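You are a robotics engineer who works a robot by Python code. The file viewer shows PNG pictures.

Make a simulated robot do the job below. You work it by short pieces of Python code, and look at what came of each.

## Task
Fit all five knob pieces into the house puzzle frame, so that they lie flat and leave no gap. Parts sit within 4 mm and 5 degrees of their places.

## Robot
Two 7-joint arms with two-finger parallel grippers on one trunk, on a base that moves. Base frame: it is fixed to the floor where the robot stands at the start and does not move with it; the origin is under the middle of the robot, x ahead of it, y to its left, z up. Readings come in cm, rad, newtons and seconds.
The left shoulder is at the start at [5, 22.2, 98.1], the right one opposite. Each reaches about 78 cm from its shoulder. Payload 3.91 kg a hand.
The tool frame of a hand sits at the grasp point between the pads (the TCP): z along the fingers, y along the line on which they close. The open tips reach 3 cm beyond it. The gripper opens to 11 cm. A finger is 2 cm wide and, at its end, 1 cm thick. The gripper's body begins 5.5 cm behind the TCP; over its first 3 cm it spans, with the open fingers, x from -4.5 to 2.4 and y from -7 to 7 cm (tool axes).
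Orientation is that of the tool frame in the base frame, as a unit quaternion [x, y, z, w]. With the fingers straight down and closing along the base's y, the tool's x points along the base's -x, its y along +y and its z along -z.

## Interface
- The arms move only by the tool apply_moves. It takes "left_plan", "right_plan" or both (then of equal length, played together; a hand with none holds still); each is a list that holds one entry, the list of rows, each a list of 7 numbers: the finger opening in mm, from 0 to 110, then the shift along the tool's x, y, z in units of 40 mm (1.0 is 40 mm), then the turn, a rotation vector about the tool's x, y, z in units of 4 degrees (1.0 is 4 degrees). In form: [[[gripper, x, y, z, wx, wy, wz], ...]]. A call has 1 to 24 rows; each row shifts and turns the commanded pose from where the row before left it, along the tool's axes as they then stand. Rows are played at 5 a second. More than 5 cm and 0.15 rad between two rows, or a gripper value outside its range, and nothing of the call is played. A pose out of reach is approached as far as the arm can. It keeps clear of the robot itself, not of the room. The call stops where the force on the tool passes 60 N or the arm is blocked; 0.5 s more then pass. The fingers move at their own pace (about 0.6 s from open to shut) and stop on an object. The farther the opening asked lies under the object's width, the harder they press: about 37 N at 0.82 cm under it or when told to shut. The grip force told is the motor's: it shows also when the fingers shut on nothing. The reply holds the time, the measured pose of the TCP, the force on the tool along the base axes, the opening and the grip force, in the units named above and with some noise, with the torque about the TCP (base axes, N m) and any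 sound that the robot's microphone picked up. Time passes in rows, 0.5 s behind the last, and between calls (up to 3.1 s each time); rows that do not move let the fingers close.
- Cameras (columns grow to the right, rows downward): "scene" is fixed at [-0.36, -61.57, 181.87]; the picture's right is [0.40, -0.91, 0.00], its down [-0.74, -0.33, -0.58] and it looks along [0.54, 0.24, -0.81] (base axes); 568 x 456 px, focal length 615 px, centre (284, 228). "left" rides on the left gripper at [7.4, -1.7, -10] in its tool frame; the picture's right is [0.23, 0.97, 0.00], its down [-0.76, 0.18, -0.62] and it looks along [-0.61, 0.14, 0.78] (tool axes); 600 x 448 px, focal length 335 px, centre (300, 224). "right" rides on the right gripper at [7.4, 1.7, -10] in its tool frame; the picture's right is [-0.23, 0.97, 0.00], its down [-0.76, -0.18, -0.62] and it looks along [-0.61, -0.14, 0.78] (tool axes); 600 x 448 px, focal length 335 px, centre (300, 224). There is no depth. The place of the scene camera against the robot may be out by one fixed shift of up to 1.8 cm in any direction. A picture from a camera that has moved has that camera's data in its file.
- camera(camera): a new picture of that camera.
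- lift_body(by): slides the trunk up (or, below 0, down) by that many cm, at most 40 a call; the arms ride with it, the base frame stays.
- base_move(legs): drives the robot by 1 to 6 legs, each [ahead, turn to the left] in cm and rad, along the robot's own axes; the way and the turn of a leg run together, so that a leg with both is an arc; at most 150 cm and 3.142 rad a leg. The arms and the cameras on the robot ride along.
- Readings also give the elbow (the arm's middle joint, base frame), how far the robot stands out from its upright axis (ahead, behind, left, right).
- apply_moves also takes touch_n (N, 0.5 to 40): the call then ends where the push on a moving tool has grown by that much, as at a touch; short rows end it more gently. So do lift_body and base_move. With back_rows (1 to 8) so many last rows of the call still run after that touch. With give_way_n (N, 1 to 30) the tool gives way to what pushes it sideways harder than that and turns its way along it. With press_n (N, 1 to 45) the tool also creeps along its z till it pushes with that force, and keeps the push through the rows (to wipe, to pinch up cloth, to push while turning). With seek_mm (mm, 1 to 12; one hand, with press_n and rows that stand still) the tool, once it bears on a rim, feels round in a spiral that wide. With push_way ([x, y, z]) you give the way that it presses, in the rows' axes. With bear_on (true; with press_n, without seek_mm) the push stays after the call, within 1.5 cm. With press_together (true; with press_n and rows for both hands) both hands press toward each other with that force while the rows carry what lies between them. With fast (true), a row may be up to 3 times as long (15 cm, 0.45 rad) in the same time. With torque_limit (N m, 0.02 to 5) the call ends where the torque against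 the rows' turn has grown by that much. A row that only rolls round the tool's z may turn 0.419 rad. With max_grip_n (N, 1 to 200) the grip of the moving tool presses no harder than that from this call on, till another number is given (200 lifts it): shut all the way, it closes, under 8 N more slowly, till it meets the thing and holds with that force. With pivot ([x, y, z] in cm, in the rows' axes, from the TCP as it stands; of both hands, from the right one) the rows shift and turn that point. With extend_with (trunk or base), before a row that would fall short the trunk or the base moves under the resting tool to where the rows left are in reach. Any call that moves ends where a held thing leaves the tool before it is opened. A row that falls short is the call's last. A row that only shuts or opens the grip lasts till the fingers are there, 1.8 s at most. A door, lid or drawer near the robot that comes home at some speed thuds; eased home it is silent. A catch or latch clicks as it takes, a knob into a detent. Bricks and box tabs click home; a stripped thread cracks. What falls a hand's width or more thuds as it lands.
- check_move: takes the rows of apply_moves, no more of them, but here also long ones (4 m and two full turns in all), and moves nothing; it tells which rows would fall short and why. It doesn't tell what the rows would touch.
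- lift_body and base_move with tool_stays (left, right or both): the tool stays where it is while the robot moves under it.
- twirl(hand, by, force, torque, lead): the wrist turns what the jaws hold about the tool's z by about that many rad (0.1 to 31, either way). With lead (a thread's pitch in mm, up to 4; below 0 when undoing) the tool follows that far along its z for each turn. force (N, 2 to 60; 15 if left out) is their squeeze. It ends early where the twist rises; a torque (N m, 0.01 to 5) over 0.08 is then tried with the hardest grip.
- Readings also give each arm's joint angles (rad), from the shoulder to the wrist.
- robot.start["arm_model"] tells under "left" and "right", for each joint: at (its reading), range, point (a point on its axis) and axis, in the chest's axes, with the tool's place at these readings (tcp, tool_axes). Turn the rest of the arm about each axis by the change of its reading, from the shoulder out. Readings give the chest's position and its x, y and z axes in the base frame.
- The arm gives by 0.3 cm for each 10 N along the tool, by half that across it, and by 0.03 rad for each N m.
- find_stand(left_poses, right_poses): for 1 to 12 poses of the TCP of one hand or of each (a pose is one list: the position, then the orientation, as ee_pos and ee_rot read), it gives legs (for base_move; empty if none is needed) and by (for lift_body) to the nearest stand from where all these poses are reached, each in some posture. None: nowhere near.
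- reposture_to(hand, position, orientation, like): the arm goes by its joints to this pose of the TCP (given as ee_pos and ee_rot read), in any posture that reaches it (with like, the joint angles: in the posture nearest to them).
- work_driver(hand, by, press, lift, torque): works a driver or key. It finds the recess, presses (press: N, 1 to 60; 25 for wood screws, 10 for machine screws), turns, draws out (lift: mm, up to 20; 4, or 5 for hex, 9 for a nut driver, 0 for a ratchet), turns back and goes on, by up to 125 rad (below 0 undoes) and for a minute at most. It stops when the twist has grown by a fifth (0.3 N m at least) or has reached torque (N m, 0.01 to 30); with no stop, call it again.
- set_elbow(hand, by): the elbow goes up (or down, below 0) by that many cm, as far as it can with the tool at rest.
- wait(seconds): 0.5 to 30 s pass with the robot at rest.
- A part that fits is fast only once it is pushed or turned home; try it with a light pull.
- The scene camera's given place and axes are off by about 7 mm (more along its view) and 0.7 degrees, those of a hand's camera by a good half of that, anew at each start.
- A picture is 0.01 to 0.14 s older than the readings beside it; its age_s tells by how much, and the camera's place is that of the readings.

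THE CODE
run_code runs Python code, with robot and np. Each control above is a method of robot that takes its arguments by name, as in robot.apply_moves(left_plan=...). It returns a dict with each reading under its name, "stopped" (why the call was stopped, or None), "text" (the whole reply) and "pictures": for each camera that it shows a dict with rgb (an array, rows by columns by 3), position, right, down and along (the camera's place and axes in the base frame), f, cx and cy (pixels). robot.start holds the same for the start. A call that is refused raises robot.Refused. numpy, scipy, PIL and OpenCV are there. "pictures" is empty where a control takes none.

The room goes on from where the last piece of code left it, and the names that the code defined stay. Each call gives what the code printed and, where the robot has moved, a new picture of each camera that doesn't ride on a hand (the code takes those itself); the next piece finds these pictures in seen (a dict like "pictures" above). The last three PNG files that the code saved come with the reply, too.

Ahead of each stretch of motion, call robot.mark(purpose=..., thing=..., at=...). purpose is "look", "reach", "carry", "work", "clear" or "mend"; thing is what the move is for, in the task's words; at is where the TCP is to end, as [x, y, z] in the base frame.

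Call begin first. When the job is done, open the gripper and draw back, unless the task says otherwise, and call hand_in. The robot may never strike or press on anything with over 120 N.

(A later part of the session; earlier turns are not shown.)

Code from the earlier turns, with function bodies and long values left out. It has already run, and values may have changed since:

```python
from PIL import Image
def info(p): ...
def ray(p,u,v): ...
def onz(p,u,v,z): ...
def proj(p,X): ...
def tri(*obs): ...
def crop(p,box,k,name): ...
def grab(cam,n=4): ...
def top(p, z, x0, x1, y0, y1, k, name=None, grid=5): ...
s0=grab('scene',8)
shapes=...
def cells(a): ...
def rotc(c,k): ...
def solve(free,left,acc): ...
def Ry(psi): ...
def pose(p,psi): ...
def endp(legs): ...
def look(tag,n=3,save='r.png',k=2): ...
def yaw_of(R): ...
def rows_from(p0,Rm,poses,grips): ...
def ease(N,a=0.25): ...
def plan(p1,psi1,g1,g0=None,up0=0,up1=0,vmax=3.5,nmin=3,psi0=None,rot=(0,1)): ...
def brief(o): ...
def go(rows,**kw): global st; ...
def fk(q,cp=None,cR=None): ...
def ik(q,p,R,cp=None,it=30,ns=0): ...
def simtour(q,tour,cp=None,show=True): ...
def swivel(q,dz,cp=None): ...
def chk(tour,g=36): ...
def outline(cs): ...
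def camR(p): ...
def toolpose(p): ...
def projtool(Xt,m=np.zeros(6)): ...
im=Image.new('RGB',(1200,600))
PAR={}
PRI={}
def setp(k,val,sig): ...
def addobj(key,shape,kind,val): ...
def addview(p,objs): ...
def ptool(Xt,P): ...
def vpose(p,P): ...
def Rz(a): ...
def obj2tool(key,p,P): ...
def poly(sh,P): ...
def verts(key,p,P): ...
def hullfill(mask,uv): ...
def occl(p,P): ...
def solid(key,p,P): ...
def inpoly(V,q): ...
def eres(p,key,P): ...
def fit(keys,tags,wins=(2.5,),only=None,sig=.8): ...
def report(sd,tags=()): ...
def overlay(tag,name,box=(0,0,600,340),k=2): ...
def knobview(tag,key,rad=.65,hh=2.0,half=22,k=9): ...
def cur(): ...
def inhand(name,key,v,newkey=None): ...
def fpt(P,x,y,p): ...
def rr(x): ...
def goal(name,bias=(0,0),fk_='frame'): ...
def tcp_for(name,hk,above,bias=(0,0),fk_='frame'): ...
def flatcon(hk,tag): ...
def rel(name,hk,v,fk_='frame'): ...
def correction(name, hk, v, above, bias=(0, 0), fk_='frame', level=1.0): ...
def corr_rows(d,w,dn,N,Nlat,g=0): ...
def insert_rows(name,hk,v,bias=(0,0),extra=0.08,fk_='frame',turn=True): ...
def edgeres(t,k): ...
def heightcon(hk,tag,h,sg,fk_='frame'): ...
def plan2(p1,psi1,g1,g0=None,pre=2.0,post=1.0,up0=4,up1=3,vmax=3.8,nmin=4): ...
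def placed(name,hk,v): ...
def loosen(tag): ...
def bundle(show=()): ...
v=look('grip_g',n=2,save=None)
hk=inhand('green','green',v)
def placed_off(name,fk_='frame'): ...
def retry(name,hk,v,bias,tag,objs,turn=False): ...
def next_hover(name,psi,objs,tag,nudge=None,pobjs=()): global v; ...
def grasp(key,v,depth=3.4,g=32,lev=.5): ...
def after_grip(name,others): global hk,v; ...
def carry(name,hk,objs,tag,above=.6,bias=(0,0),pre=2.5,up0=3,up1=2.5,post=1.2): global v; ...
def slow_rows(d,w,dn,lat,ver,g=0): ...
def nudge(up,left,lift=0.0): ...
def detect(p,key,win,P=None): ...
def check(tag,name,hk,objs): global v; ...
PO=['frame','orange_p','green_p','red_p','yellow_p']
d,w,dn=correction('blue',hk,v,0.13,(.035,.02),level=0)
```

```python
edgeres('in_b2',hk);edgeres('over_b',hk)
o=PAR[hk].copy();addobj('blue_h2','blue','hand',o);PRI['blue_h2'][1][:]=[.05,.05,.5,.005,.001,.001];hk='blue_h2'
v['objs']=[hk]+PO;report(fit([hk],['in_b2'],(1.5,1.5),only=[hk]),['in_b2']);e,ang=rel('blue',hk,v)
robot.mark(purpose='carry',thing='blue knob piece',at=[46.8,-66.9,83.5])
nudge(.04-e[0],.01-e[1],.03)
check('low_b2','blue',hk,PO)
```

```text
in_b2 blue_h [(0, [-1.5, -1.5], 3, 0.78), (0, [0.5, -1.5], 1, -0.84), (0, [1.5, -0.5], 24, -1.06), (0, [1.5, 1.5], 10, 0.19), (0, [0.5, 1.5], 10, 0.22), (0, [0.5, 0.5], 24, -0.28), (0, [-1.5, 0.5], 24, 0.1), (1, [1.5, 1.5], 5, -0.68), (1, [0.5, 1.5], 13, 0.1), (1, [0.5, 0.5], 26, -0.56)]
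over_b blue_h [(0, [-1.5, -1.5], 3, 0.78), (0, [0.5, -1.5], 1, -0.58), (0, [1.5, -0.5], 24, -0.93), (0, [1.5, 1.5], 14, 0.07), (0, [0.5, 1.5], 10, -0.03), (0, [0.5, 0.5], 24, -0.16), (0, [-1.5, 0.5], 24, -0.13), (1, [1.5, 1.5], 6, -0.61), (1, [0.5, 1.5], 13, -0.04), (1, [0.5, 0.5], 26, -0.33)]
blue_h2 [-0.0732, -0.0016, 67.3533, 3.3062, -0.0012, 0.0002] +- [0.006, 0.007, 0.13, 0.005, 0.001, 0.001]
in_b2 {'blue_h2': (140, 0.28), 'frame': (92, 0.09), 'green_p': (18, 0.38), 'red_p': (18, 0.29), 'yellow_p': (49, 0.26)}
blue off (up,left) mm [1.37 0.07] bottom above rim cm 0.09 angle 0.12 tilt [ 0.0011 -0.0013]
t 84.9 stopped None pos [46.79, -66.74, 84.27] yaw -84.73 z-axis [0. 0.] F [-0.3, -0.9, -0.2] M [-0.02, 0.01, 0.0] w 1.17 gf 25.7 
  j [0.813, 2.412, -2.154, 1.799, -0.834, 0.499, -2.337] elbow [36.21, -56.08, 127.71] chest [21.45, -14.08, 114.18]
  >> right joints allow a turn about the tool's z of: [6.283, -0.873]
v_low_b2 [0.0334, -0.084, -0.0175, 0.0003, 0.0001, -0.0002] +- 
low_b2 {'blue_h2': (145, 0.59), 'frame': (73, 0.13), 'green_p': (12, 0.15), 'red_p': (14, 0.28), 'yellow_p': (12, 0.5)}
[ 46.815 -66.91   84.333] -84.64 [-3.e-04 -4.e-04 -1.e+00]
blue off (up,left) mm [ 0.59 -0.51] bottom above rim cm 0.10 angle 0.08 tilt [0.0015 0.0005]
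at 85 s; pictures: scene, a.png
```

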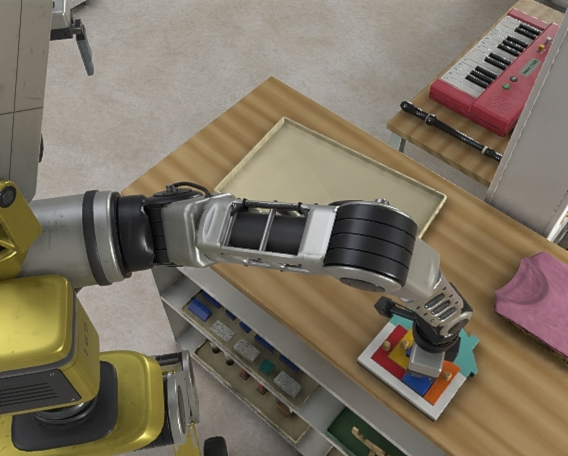

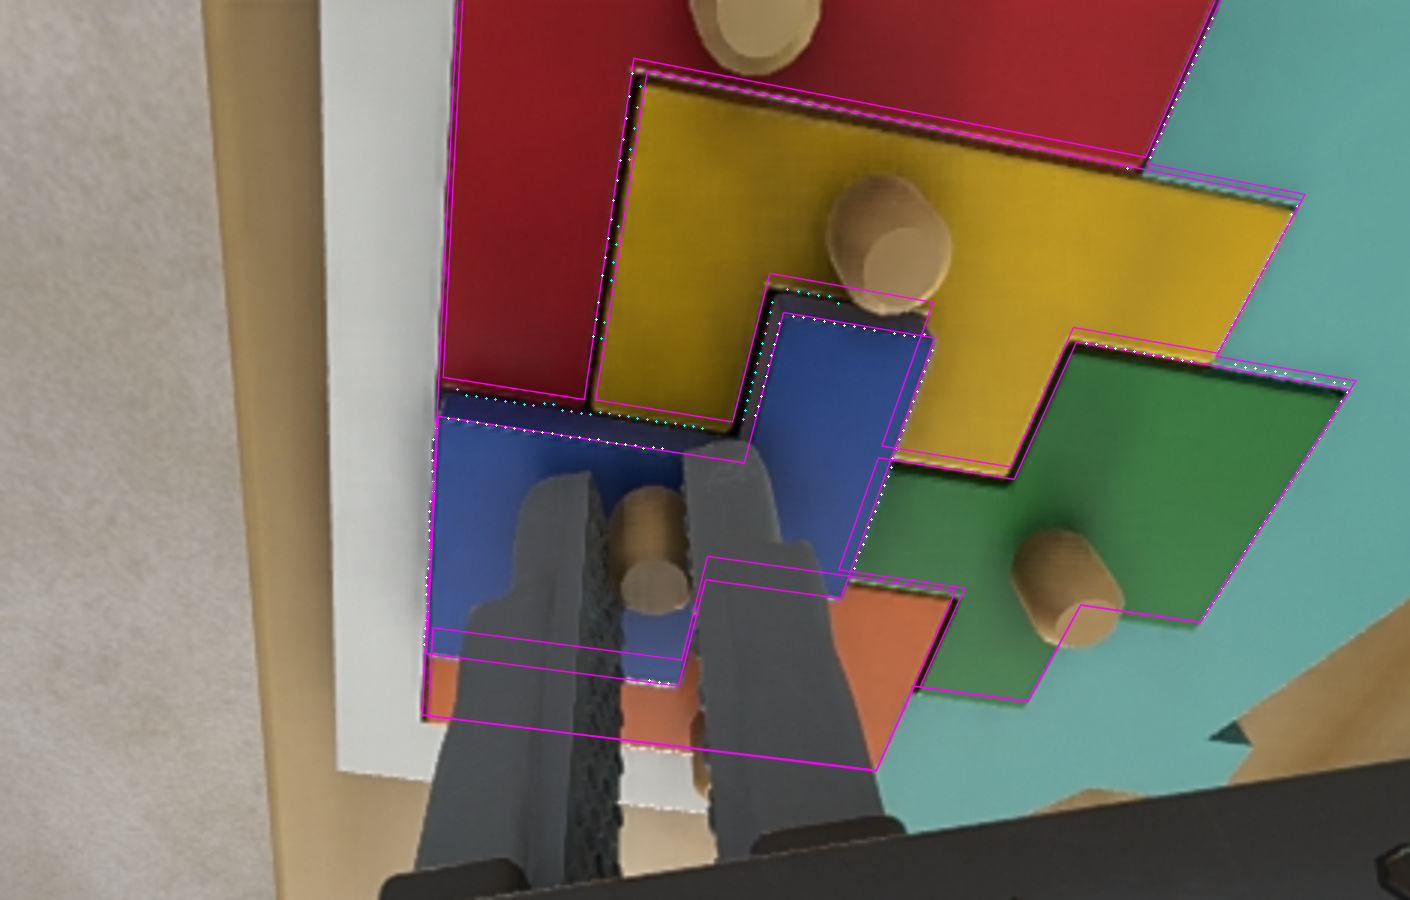

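```python
def check(tag,name,hk,objs):
    global v
    robot.camera(camera='right');robot.camera(camera='right')
    v=look(tag,n=2,save=None);addview(v,[hk]+objs);loosen(tag);PRI['v_'+tag][1][:2]=.15;v['walls']=True
    best=None
    for dx in(-.1,0,.1):
        for dy in(-.15,0,.15):
            PAR['v_'+tag]=np.array([dx,dy,0,0,0,0.]);fit(['v_'+tag],[tag],(2.5,1.5),only=['frame'])
            r_=eres(v,'frame',PAR);sc=np.exp(-(r_/.4)**2).sum()
            if best is None or sc>best[0]:best=(sc,PAR['v_'+tag].copy())
    PAR['v_'+tag]=best[1];report(fit(['v_'+tag],[tag],(1.5,)),[tag])
    overlay(tag,'a.png',(90,0,560,300),3);return rel(name,hk,v)
e,ang=check('low_b3','blue',hk,PO)
crop(v,(180,0,560,290),4,'b.png')
```

```text
v_low_b3 [0.0824, 0.0603, -0.0258, 0.0003, -0.0, -0.0] +- 
low_b3 {'blue_h2': (137, 0.57), 'frame': (92, 0.09), 'green_p': (18, 0.3), 'red_p': (11, 0.34), 'yellow_p': (13, 0.38)}
blue off (up,left) mm [0.63 1.01] bottom above rim cm 0.09 angle 0.09 tilt [0.0015 0.0004]
at 85 s; pictures: a.png, b.png
```

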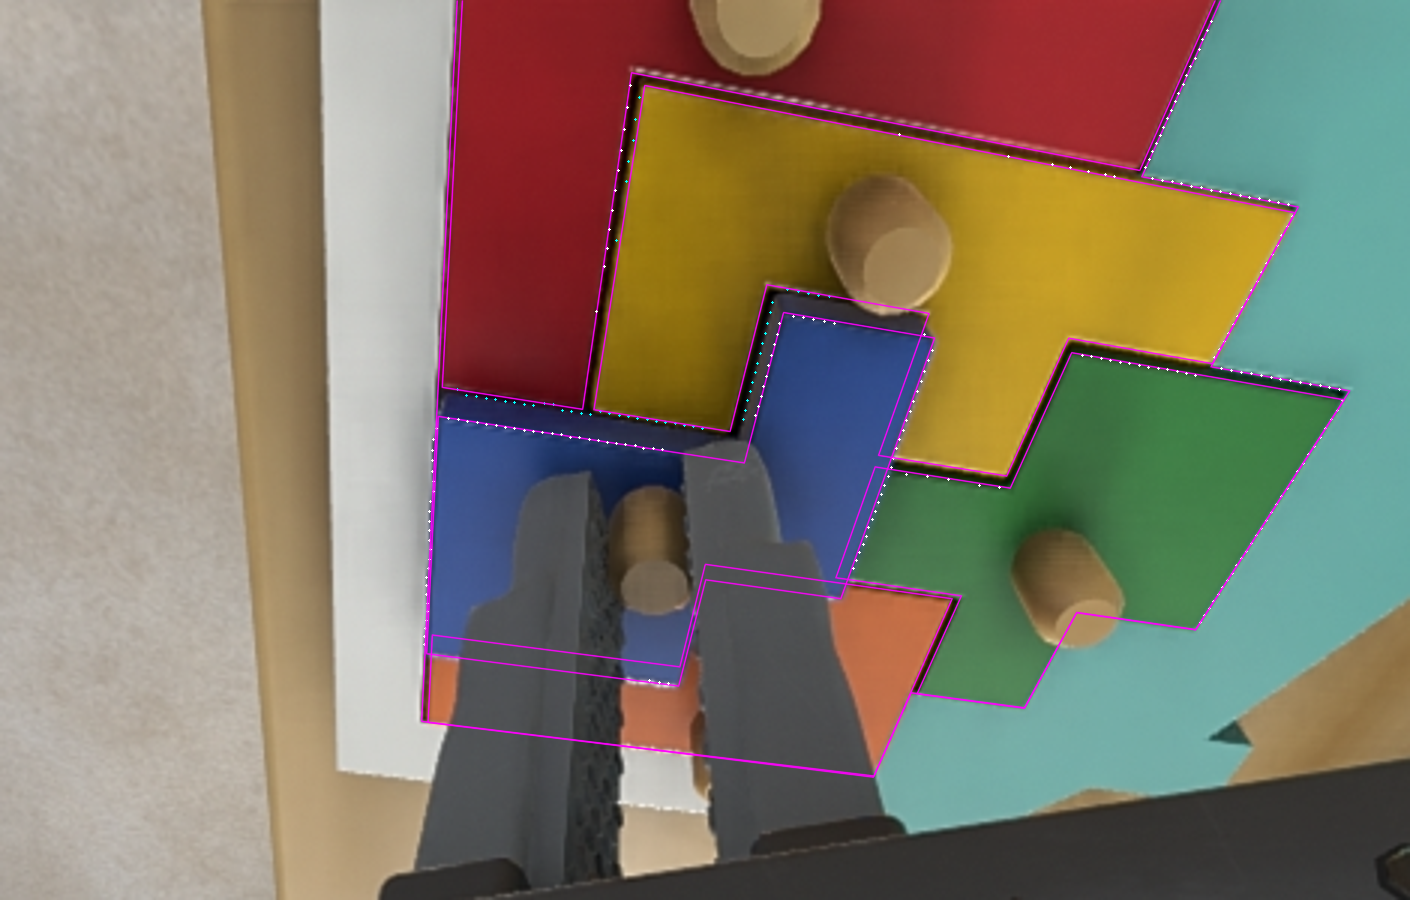

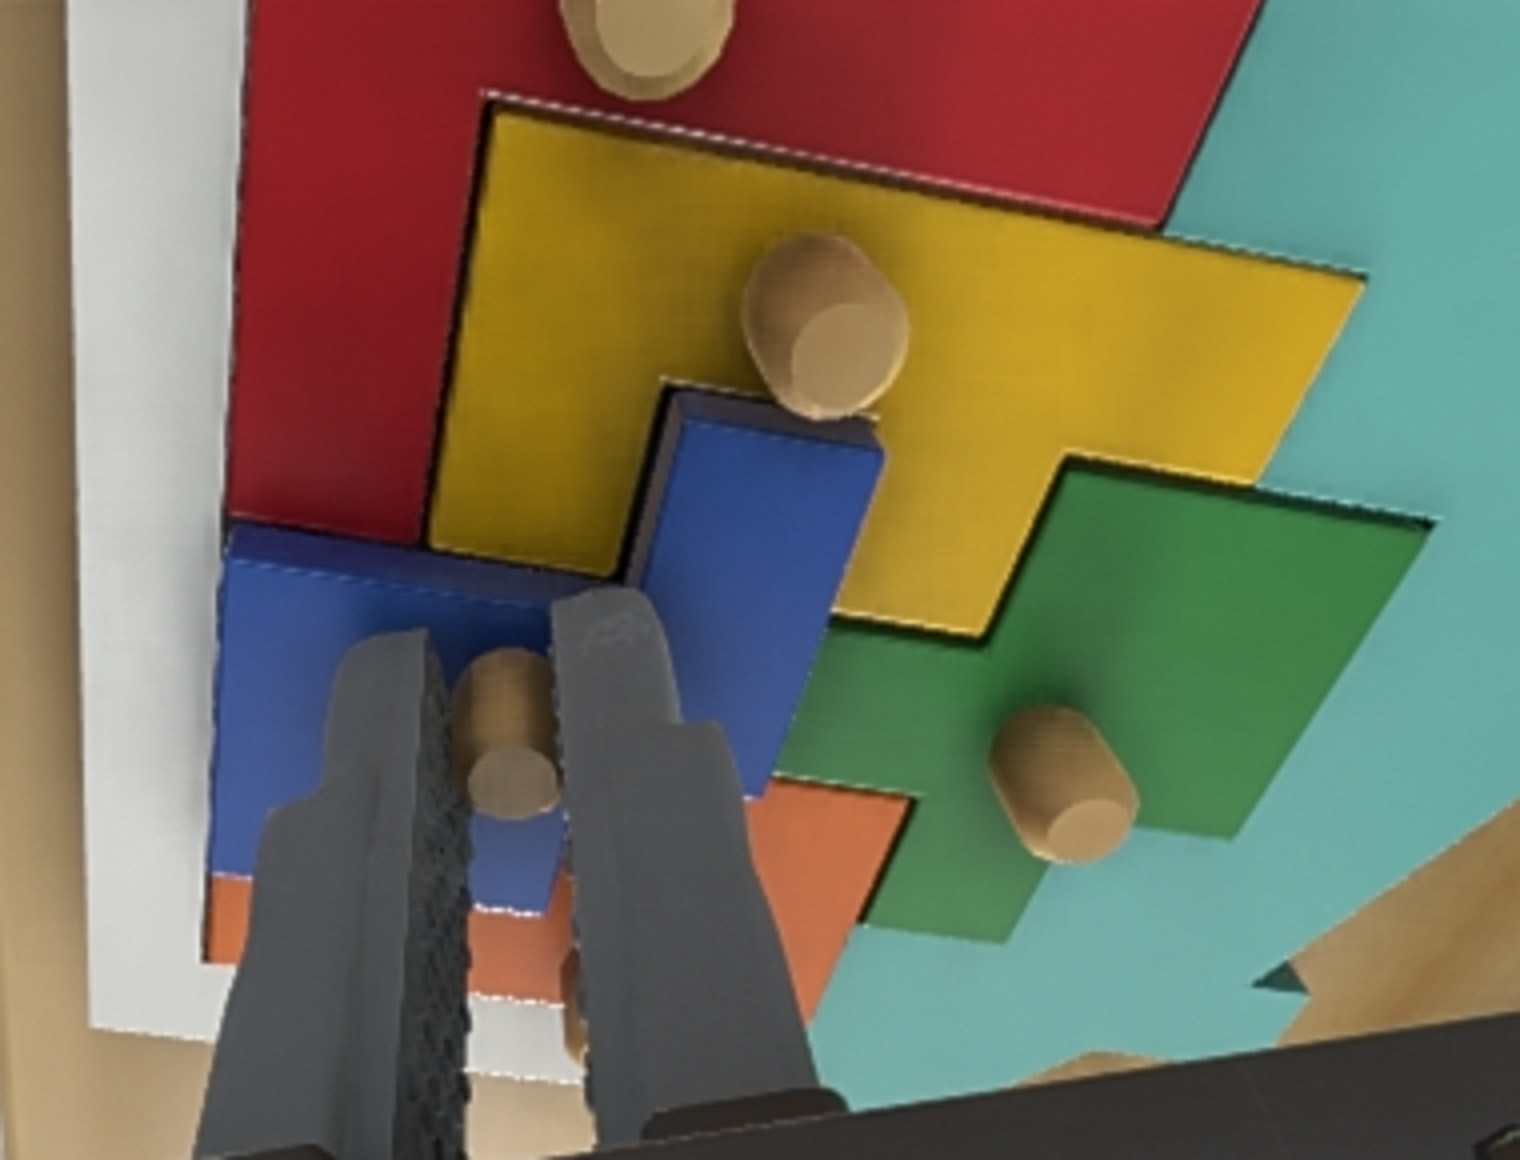

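```python
retry('blue',hk,v,(.01,.07),'in_b3',PO)
crop(v,(180,0,560,290),4,'b.png')
```

```text
[-8.69759469e-03 -6.05509193e-02  1.93699708e-05] 0.9457580726518674
t 86.2 stopped stopped in row 4 (right hand): the force on the tool changed by as much as was asked; the commanded pose now lies on the row's line, as far along as the tool got pos [46.66, -66.83, 84.16] yaw -84.73 z-axis [0. 0.] F [0.1, -0.3, -0.1] M [-0.02, -0.02, 0.01] w 1.17 gf 25.6 
  j [0.813, 2.416, -2.157, 1.803, -0.834, 0.496, -2.339] elbow [35.85, -56.14, 127.84] chest [21.45, -14.08, 114.18]
  >> right joints allow a turn about the tool's z of: [6.283, -0.873]
  >> stopped in row 4 (right hand): the force on the tool changed by as much as was asked; the commanded pose now lies on the row's line, as far along as the tool got
v_in_b3 [-0.0375, -0.063, -0.1043, 0.0002, 0.0004, 0.0001] +- 
in_b3 {'blue_h2': (139, 0.34), 'frame': (93, 0.09), 'green_p': (16, 0.32), 'red_p': (1, 0.38), 'yellow_p': (13, 0.25)}
blue off (up,left) mm [-0.89  1.08] bottom above rim cm 0.08 angle 0.05 tilt [ 0.0008 -0.    ]
at 86 s; pictures: scene, a.png, b.png
```

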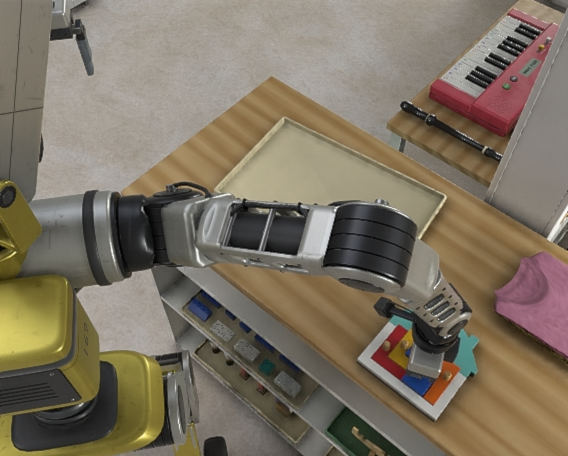

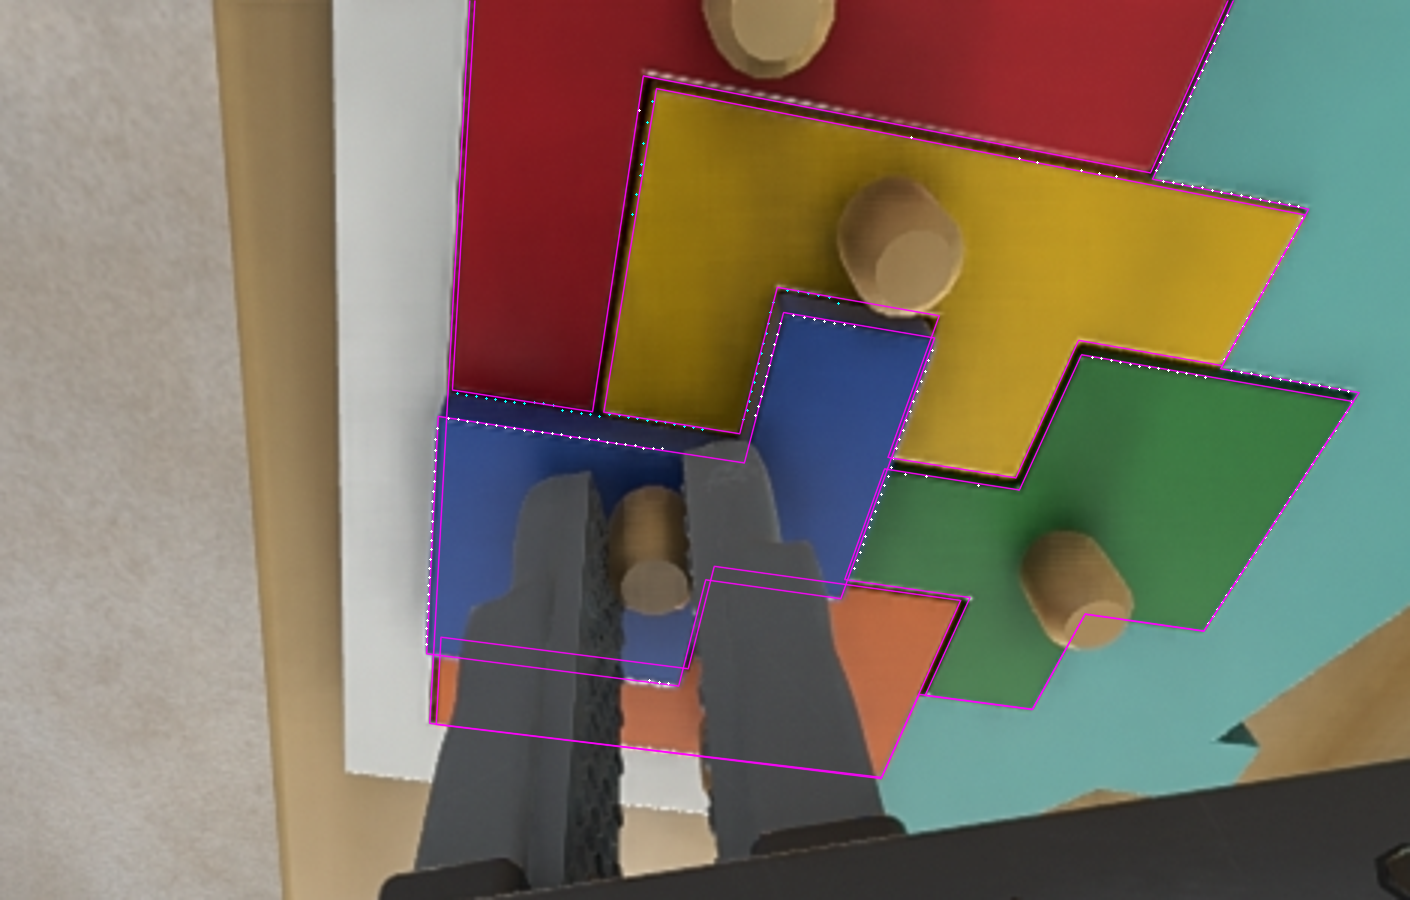

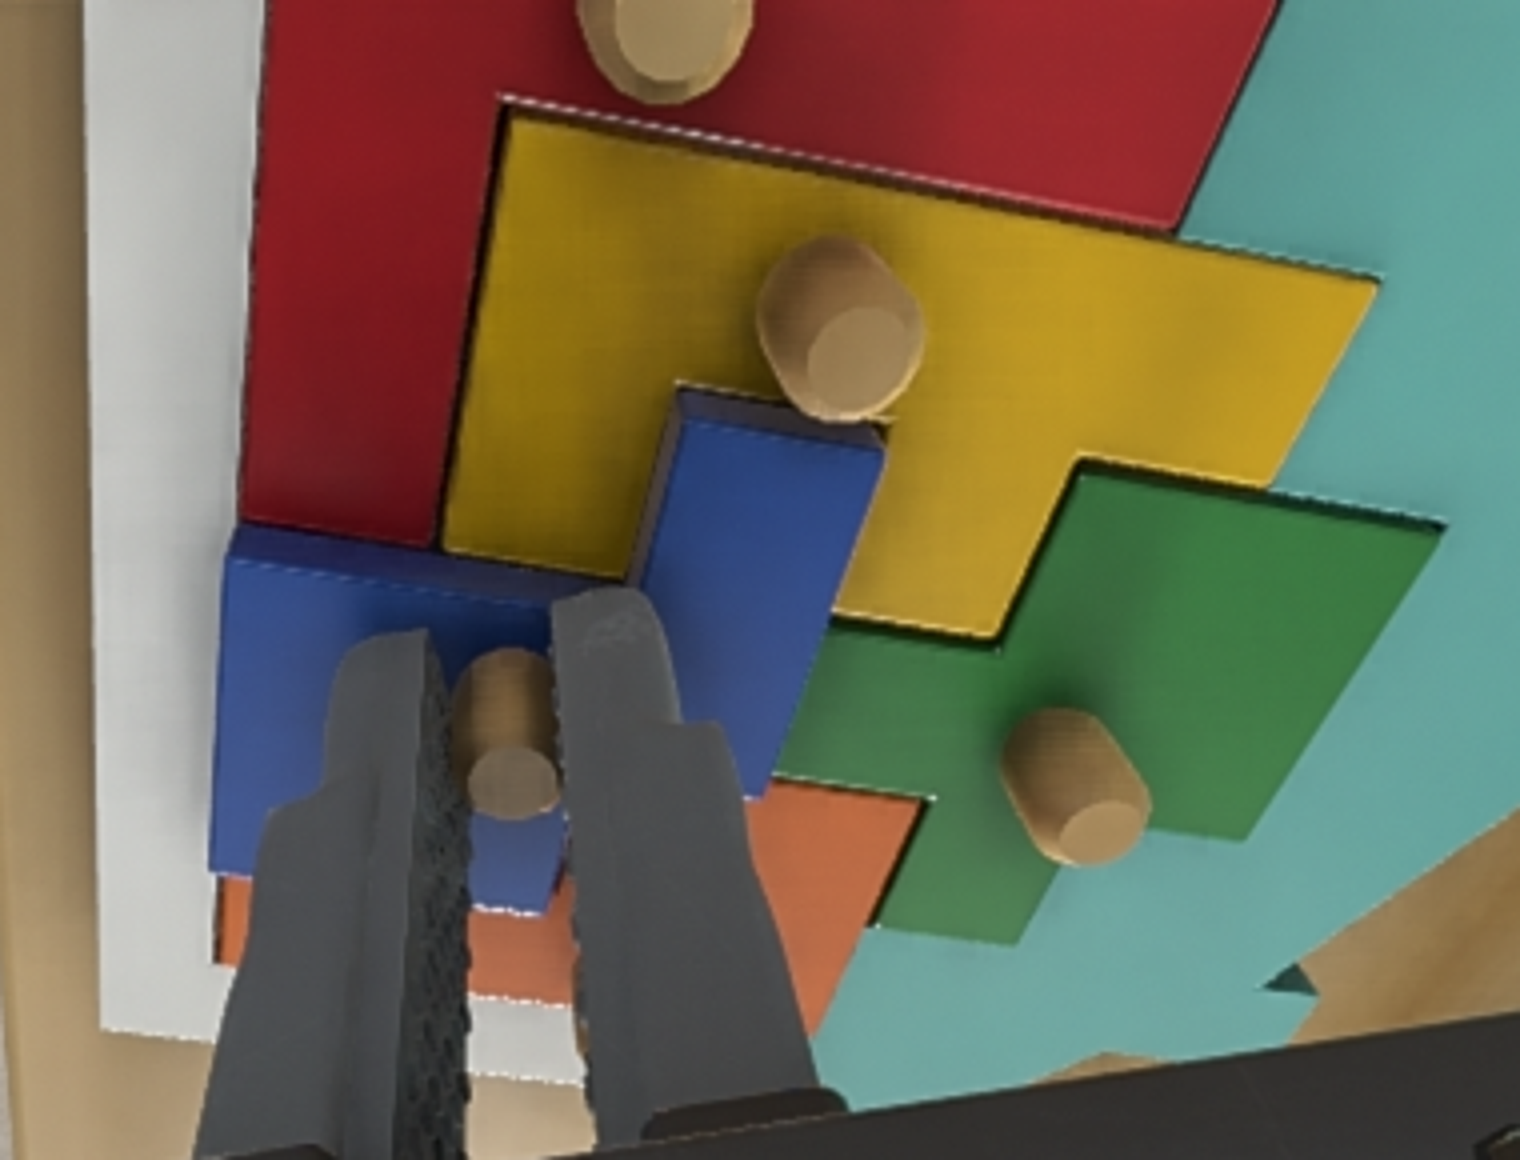

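```python
d,w,dn=correction('blue',hk,v,-PAR['dep'][0]-.08,(.025,.03),level=0);D=d@dn;dl=d-dn*D;print(dl,D)
zs=[.08,.11,.13,.15,.17,.19]+list(np.linspace(.19,D,6)[1:]);ls=[0,.25,.5,.75,1,1]+[1]*5
go(rows_from(np.zeros(3),np.eye(3),[(dn*a+dl*b,np.eye(3)) for a,b in zip(zs,ls)],[0]*len(zs)),touch_n=8)
check('in_b4','blue',hk,PO)
crop(v,(180,0,560,290),4,'b.png')
```

```text
[-1.16239576e-01  7.48033357e-02  2.05953513e-05] 0.9134252918969206
t 88.7 stopped None pos [46.75, -66.87, 83.34] yaw -84.73 z-axis [0. 0.] F [0.5, 0.4, 0.2] M [-0.03, -0.03, 0.03] w 1.17 gf 26.0 
  j [0.834, 2.391, -2.18, 1.784, -0.836, 0.483, -2.337] elbow [36.25, -56.55, 127.38] chest [21.46, -14.09, 114.18]
  >> right joints allow a turn about the tool's z of: [6.283, -0.873]
v_in_b4 [-0.0551, 0.0902, -0.0377, 0.0004, -0.0, -0.0002] +- 
in_b4 {'blue_h2': (111, 0.73), 'frame': (98, 0.09), 'green_p': (25, 0.26), 'red_p': (14, 0.52), 'yellow_p': (16, 0.33)}
blue off (up,left) mm [ 0.26 -0.14] bottom above rim cm -0.80 angle 0.03 tilt [ 0.0006 -0.0007]
at 89 s; pictures: scene, a.png, b.png
```

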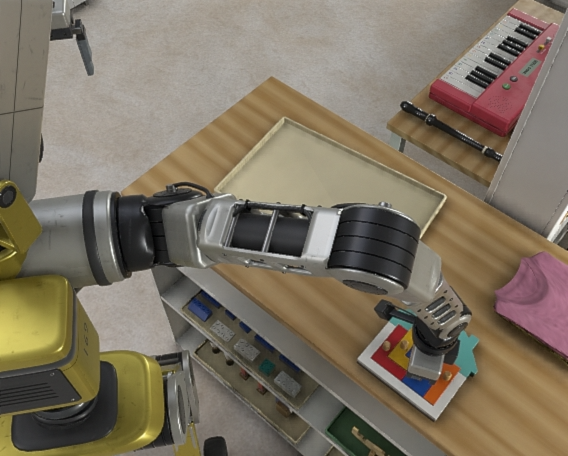

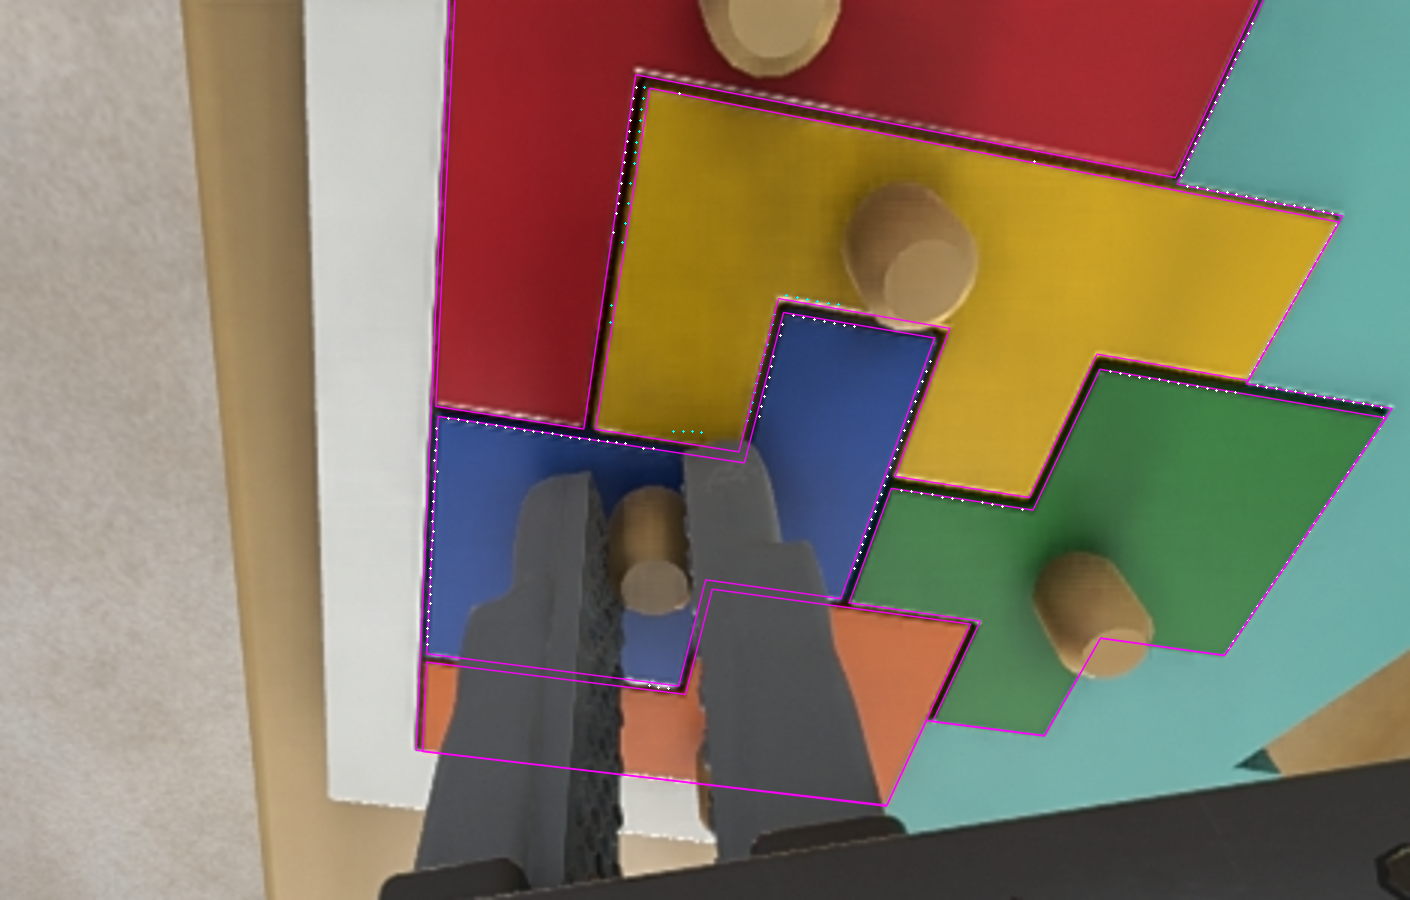

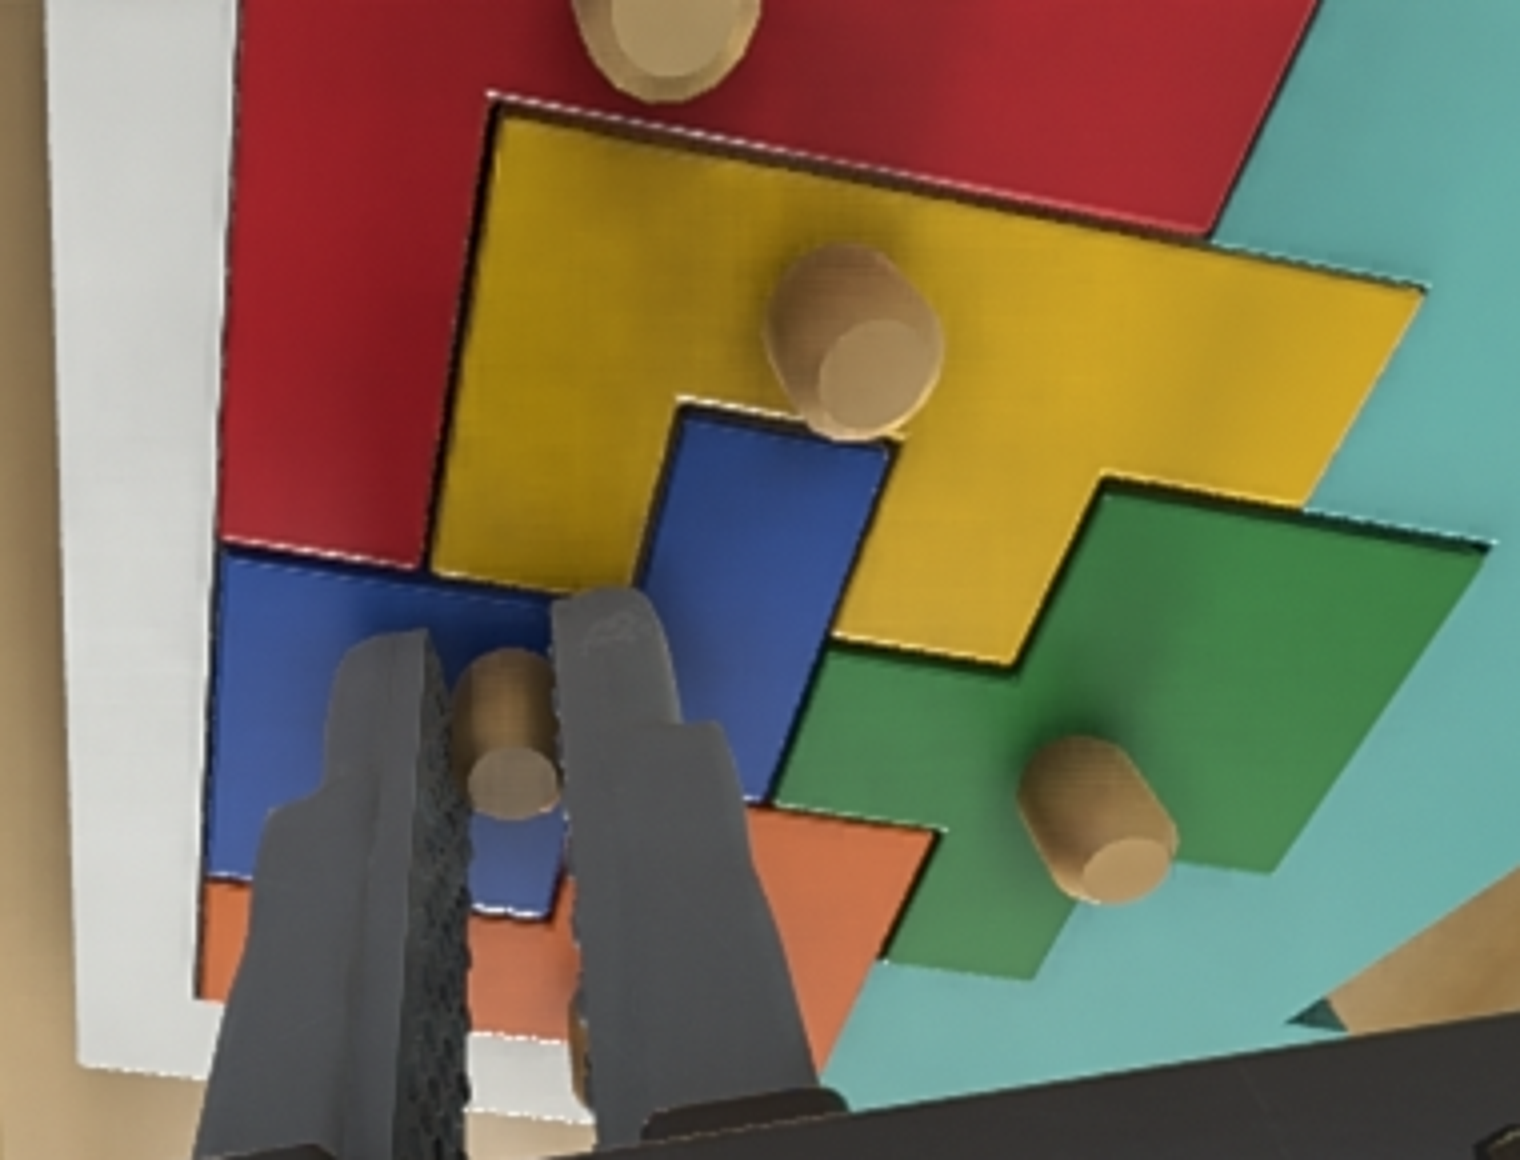

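```python
placed('blue',hk,v)
tgt=[53,-55,97]
rows=[[26,0,0,0,0,0,0]]+plan2(tgt,-85,110,g0=26,pre=3.5,post=0.01,up0=4,up1=-2,vmax=3.2)
c_=robot.check_move(right_plan=[rows])['text'];print(len(rows),c_);assert c_.startswith('every')
robot.mark(purpose='clear',thing='blue knob piece',at=tgt)
go(rows)
robot.camera(camera='right')
v=look('final',n=2,save=None);addview(v,PO+['blue_p']);loosen('final');v['walls']=True
report(fit(['v_final'],['final'],(3,2,1.5),only=['frame']),['final'])
overlay('final','a.png',(150,40,460,290),4)
top(v,80.1,38,64,-80,-54,35,'b.png')
s1=grab('scene',4);im=Image.new('RGB',(1400,630))
for i,p in enumerate((s0,s1)):im.paste(Image.fromarray(p['rgb']).crop((345,295,495,430)).resize((700,630),Image.BICUBIC),(700*i,0))
im.save('c.png')
for n_ in shapes:placed_off(n_)
```

```text
10 right hand would fall short: row 8, 9, 10 (row 8: joint 2, 7 at its end (1 is at the shoulder); short by 2.7 cm and 0.0 rad; another posture of the arm reaches the last pose; with extend_with the robot looks for a place from which the rows are in reach)
Traceback (most recent call last):
  File "code60", line 5, in <module>
    c_=robot.check_move(right_plan=[rows])['text'];print(len(rows),c_);assert c_.startswith('every')
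                                                                              ~~~~~~~~~~~~~^^^^^^^^^
AssertionError
at 89 s; pictures: scene
```

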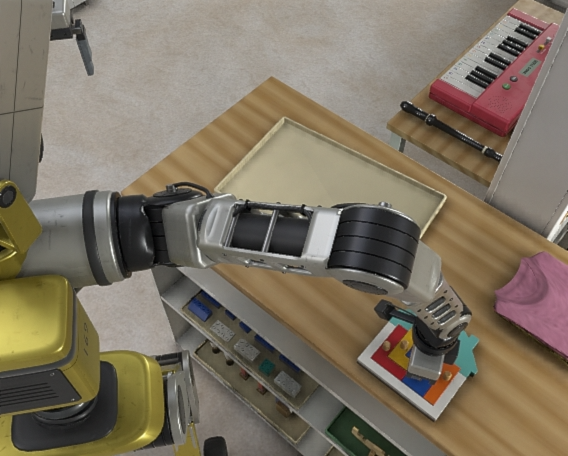

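```python
for tgt,psi in (([59,-55,95],-105),([62,-54,94],-110),([64,-53,93],-112)):
    rows=[[26,0,0,0,0,0,0]]+plan2(tgt,psi,110,g0=26,pre=3.2,post=0.0,up0=3,up1=0,vmax=3.2)
    c_=robot.check_move(right_plan=[rows])['text'];print(tgt,len(rows),c_)
    if c_.startswith('every'):break
assert c_.startswith('every')
robot.mark(purpose='clear',thing='blue knob piece',at=tgt)
go(rows)
robot.camera(camera='right')
v=look('final',n=2,save=None);addview(v,PO+['blue_p']);loosen('final');v['walls']=True
report(fit(['v_final'],['final'],(3,2,1.5),only=['frame']),['final'])
overlay('final','a.png',(100,40,460,290),4)
top(v,80.1,38,64,-80,-54,35,'b.png')
s1=grab('scene',4);im=Image.new('RGB',(1400,630))
for i,p in enumerate((s0,s1)):im.paste(Image.fromarray(p['rgb']).crop((345,295,495,430)).resize((700,630),Image.BICUBIC),(700*i,0))
im.save('c.png')
for n_ in shapes:placed_off(n_)
```

```text
[59, -55, 95] 11 every row is in reach
t 91.3 stopped None pos [58.99, -54.99, 94.84] yaw -104.86 z-axis [-0.0012  0.0016] F [-0.2, 0.3, 0.4] M [0.03, -0.01, 0.02] w 11.0 gf 0.3 
  j [0.258, 2.55, -1.44, 2.093, -0.627, 0.585, -1.641] elbow [43.02, -48.39, 137.02] chest [21.45, -14.08, 114.18]
  >> right joints allow a turn about the tool's z of: [4.712, -1.745]
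v_final [0.0871, 0.064, -0.0591, 0.0006, -0.0008, 0.0001] +- 
final {'frame': (75, 0.09)}
yellow placed off mm [0.38 0.32] deg -0.19
blue placed off mm [ 0.26 -0.14] deg 0.03
orange placed off mm [ 0.45 -0.09] deg 0.25
green placed off mm [ 0.37 -0.42] deg -0.04
red placed off mm [-0.12  0.21] deg 0.03
at 91 s; pictures: scene, a.png, b.png, c.png
```

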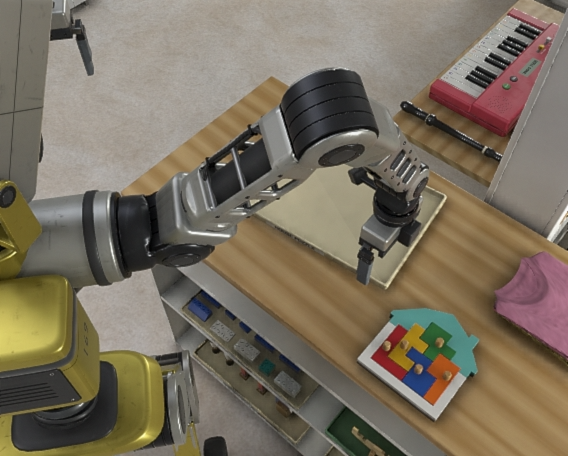

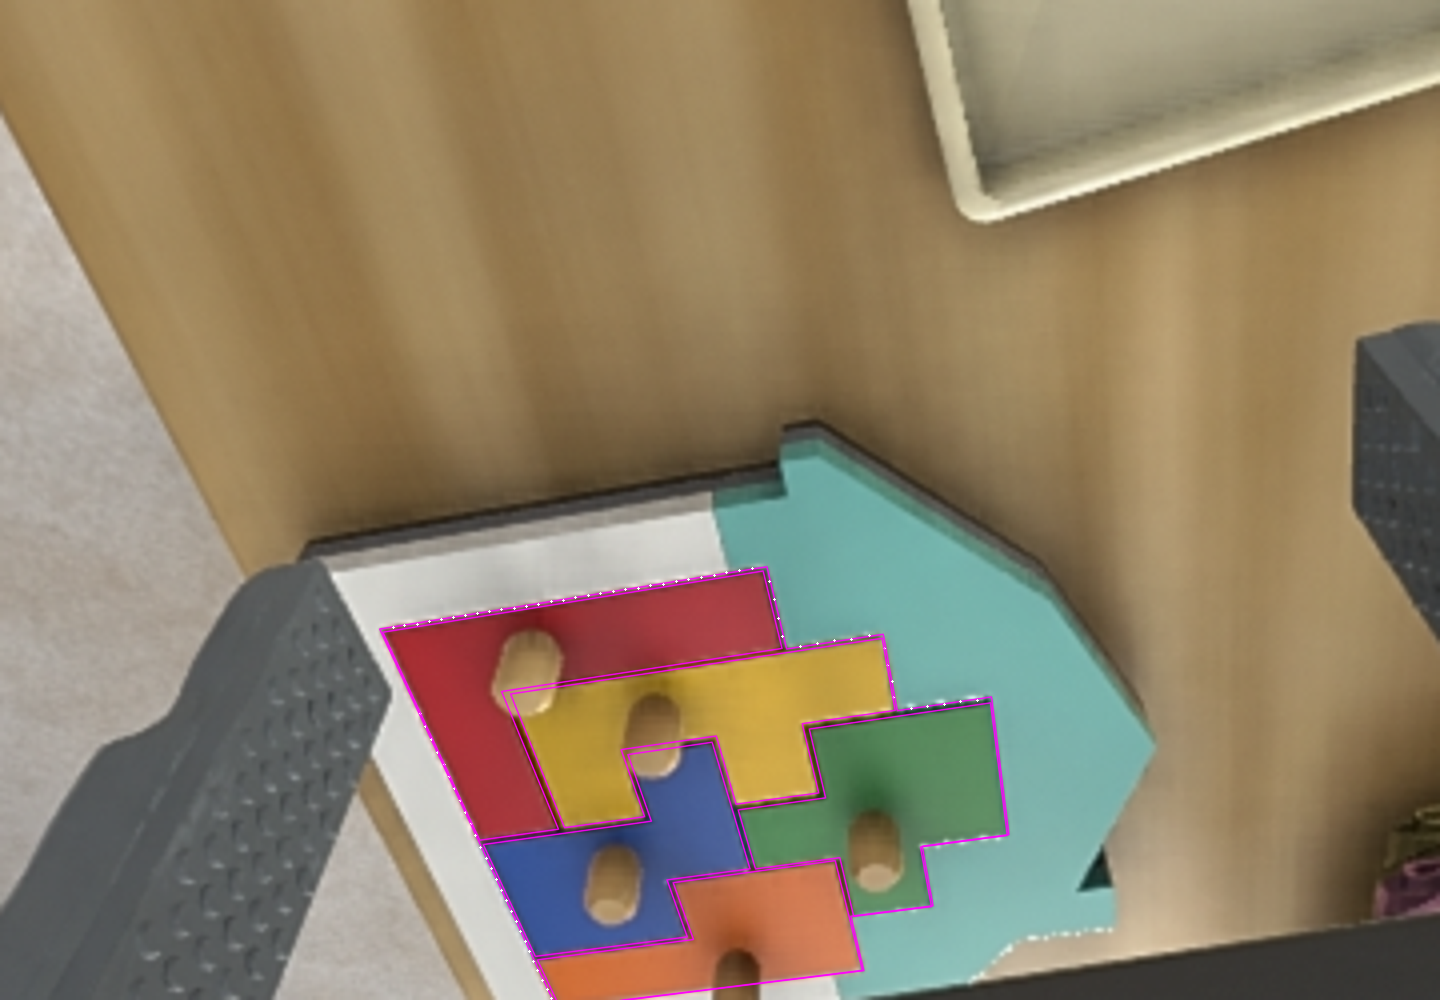

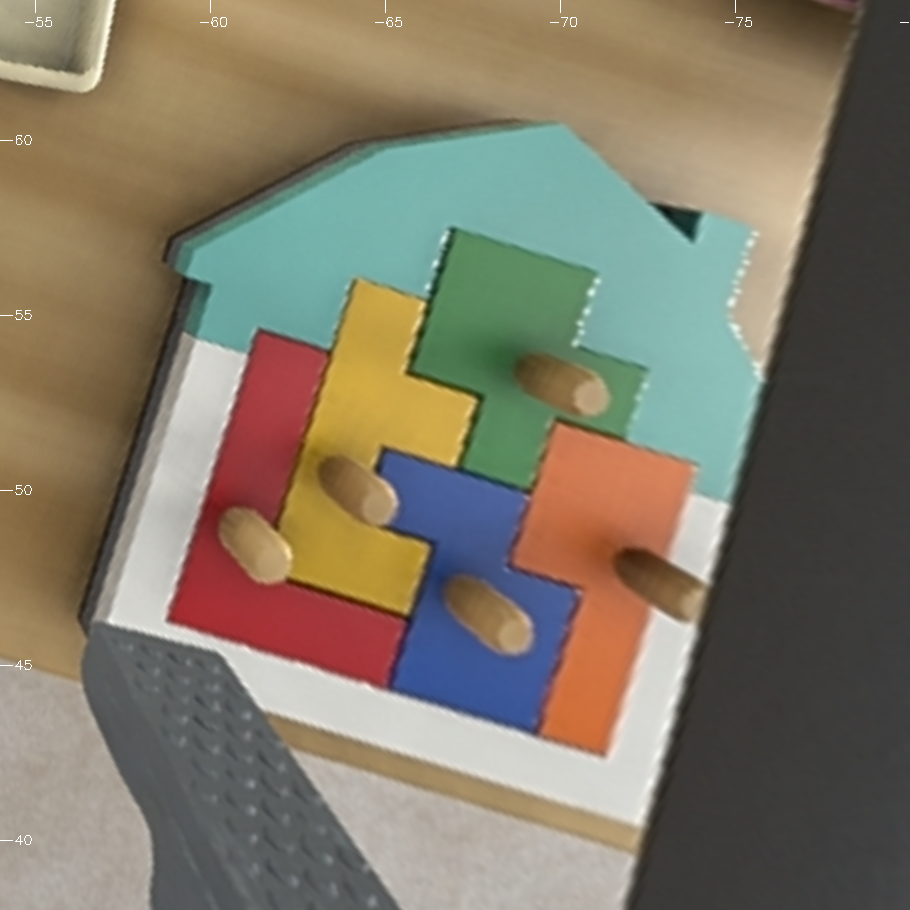

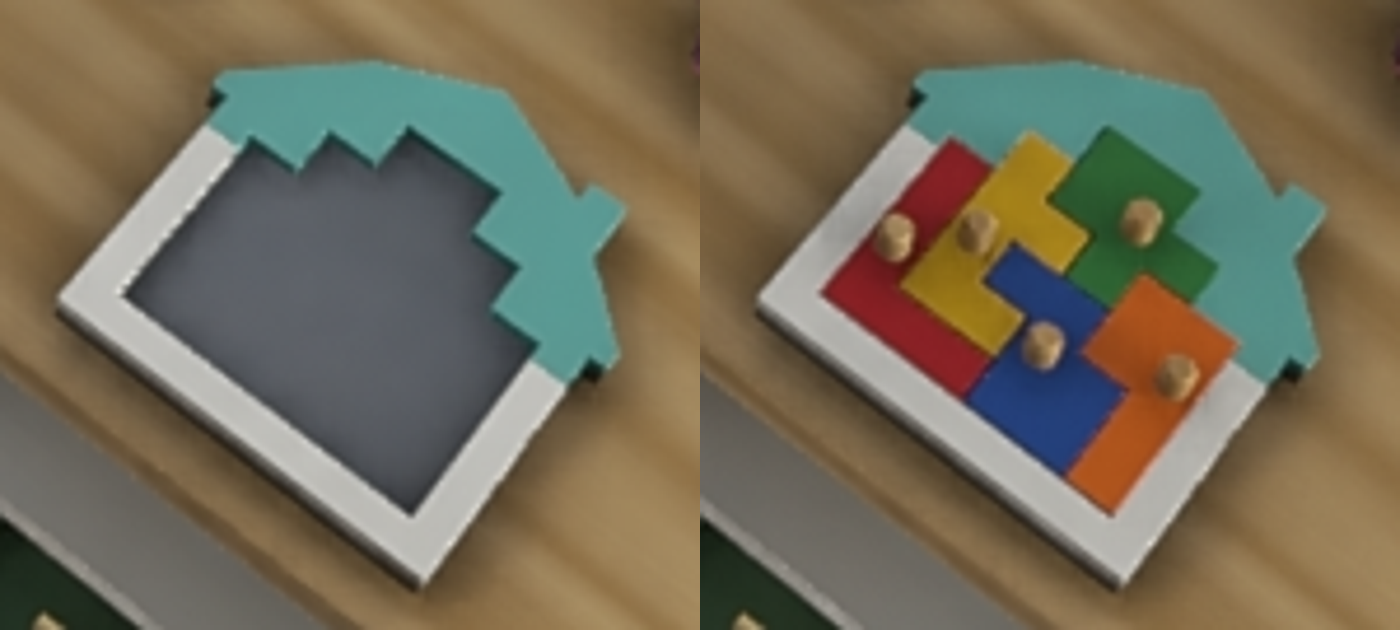

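Request:
hand_in()

```text
Handed in.
```

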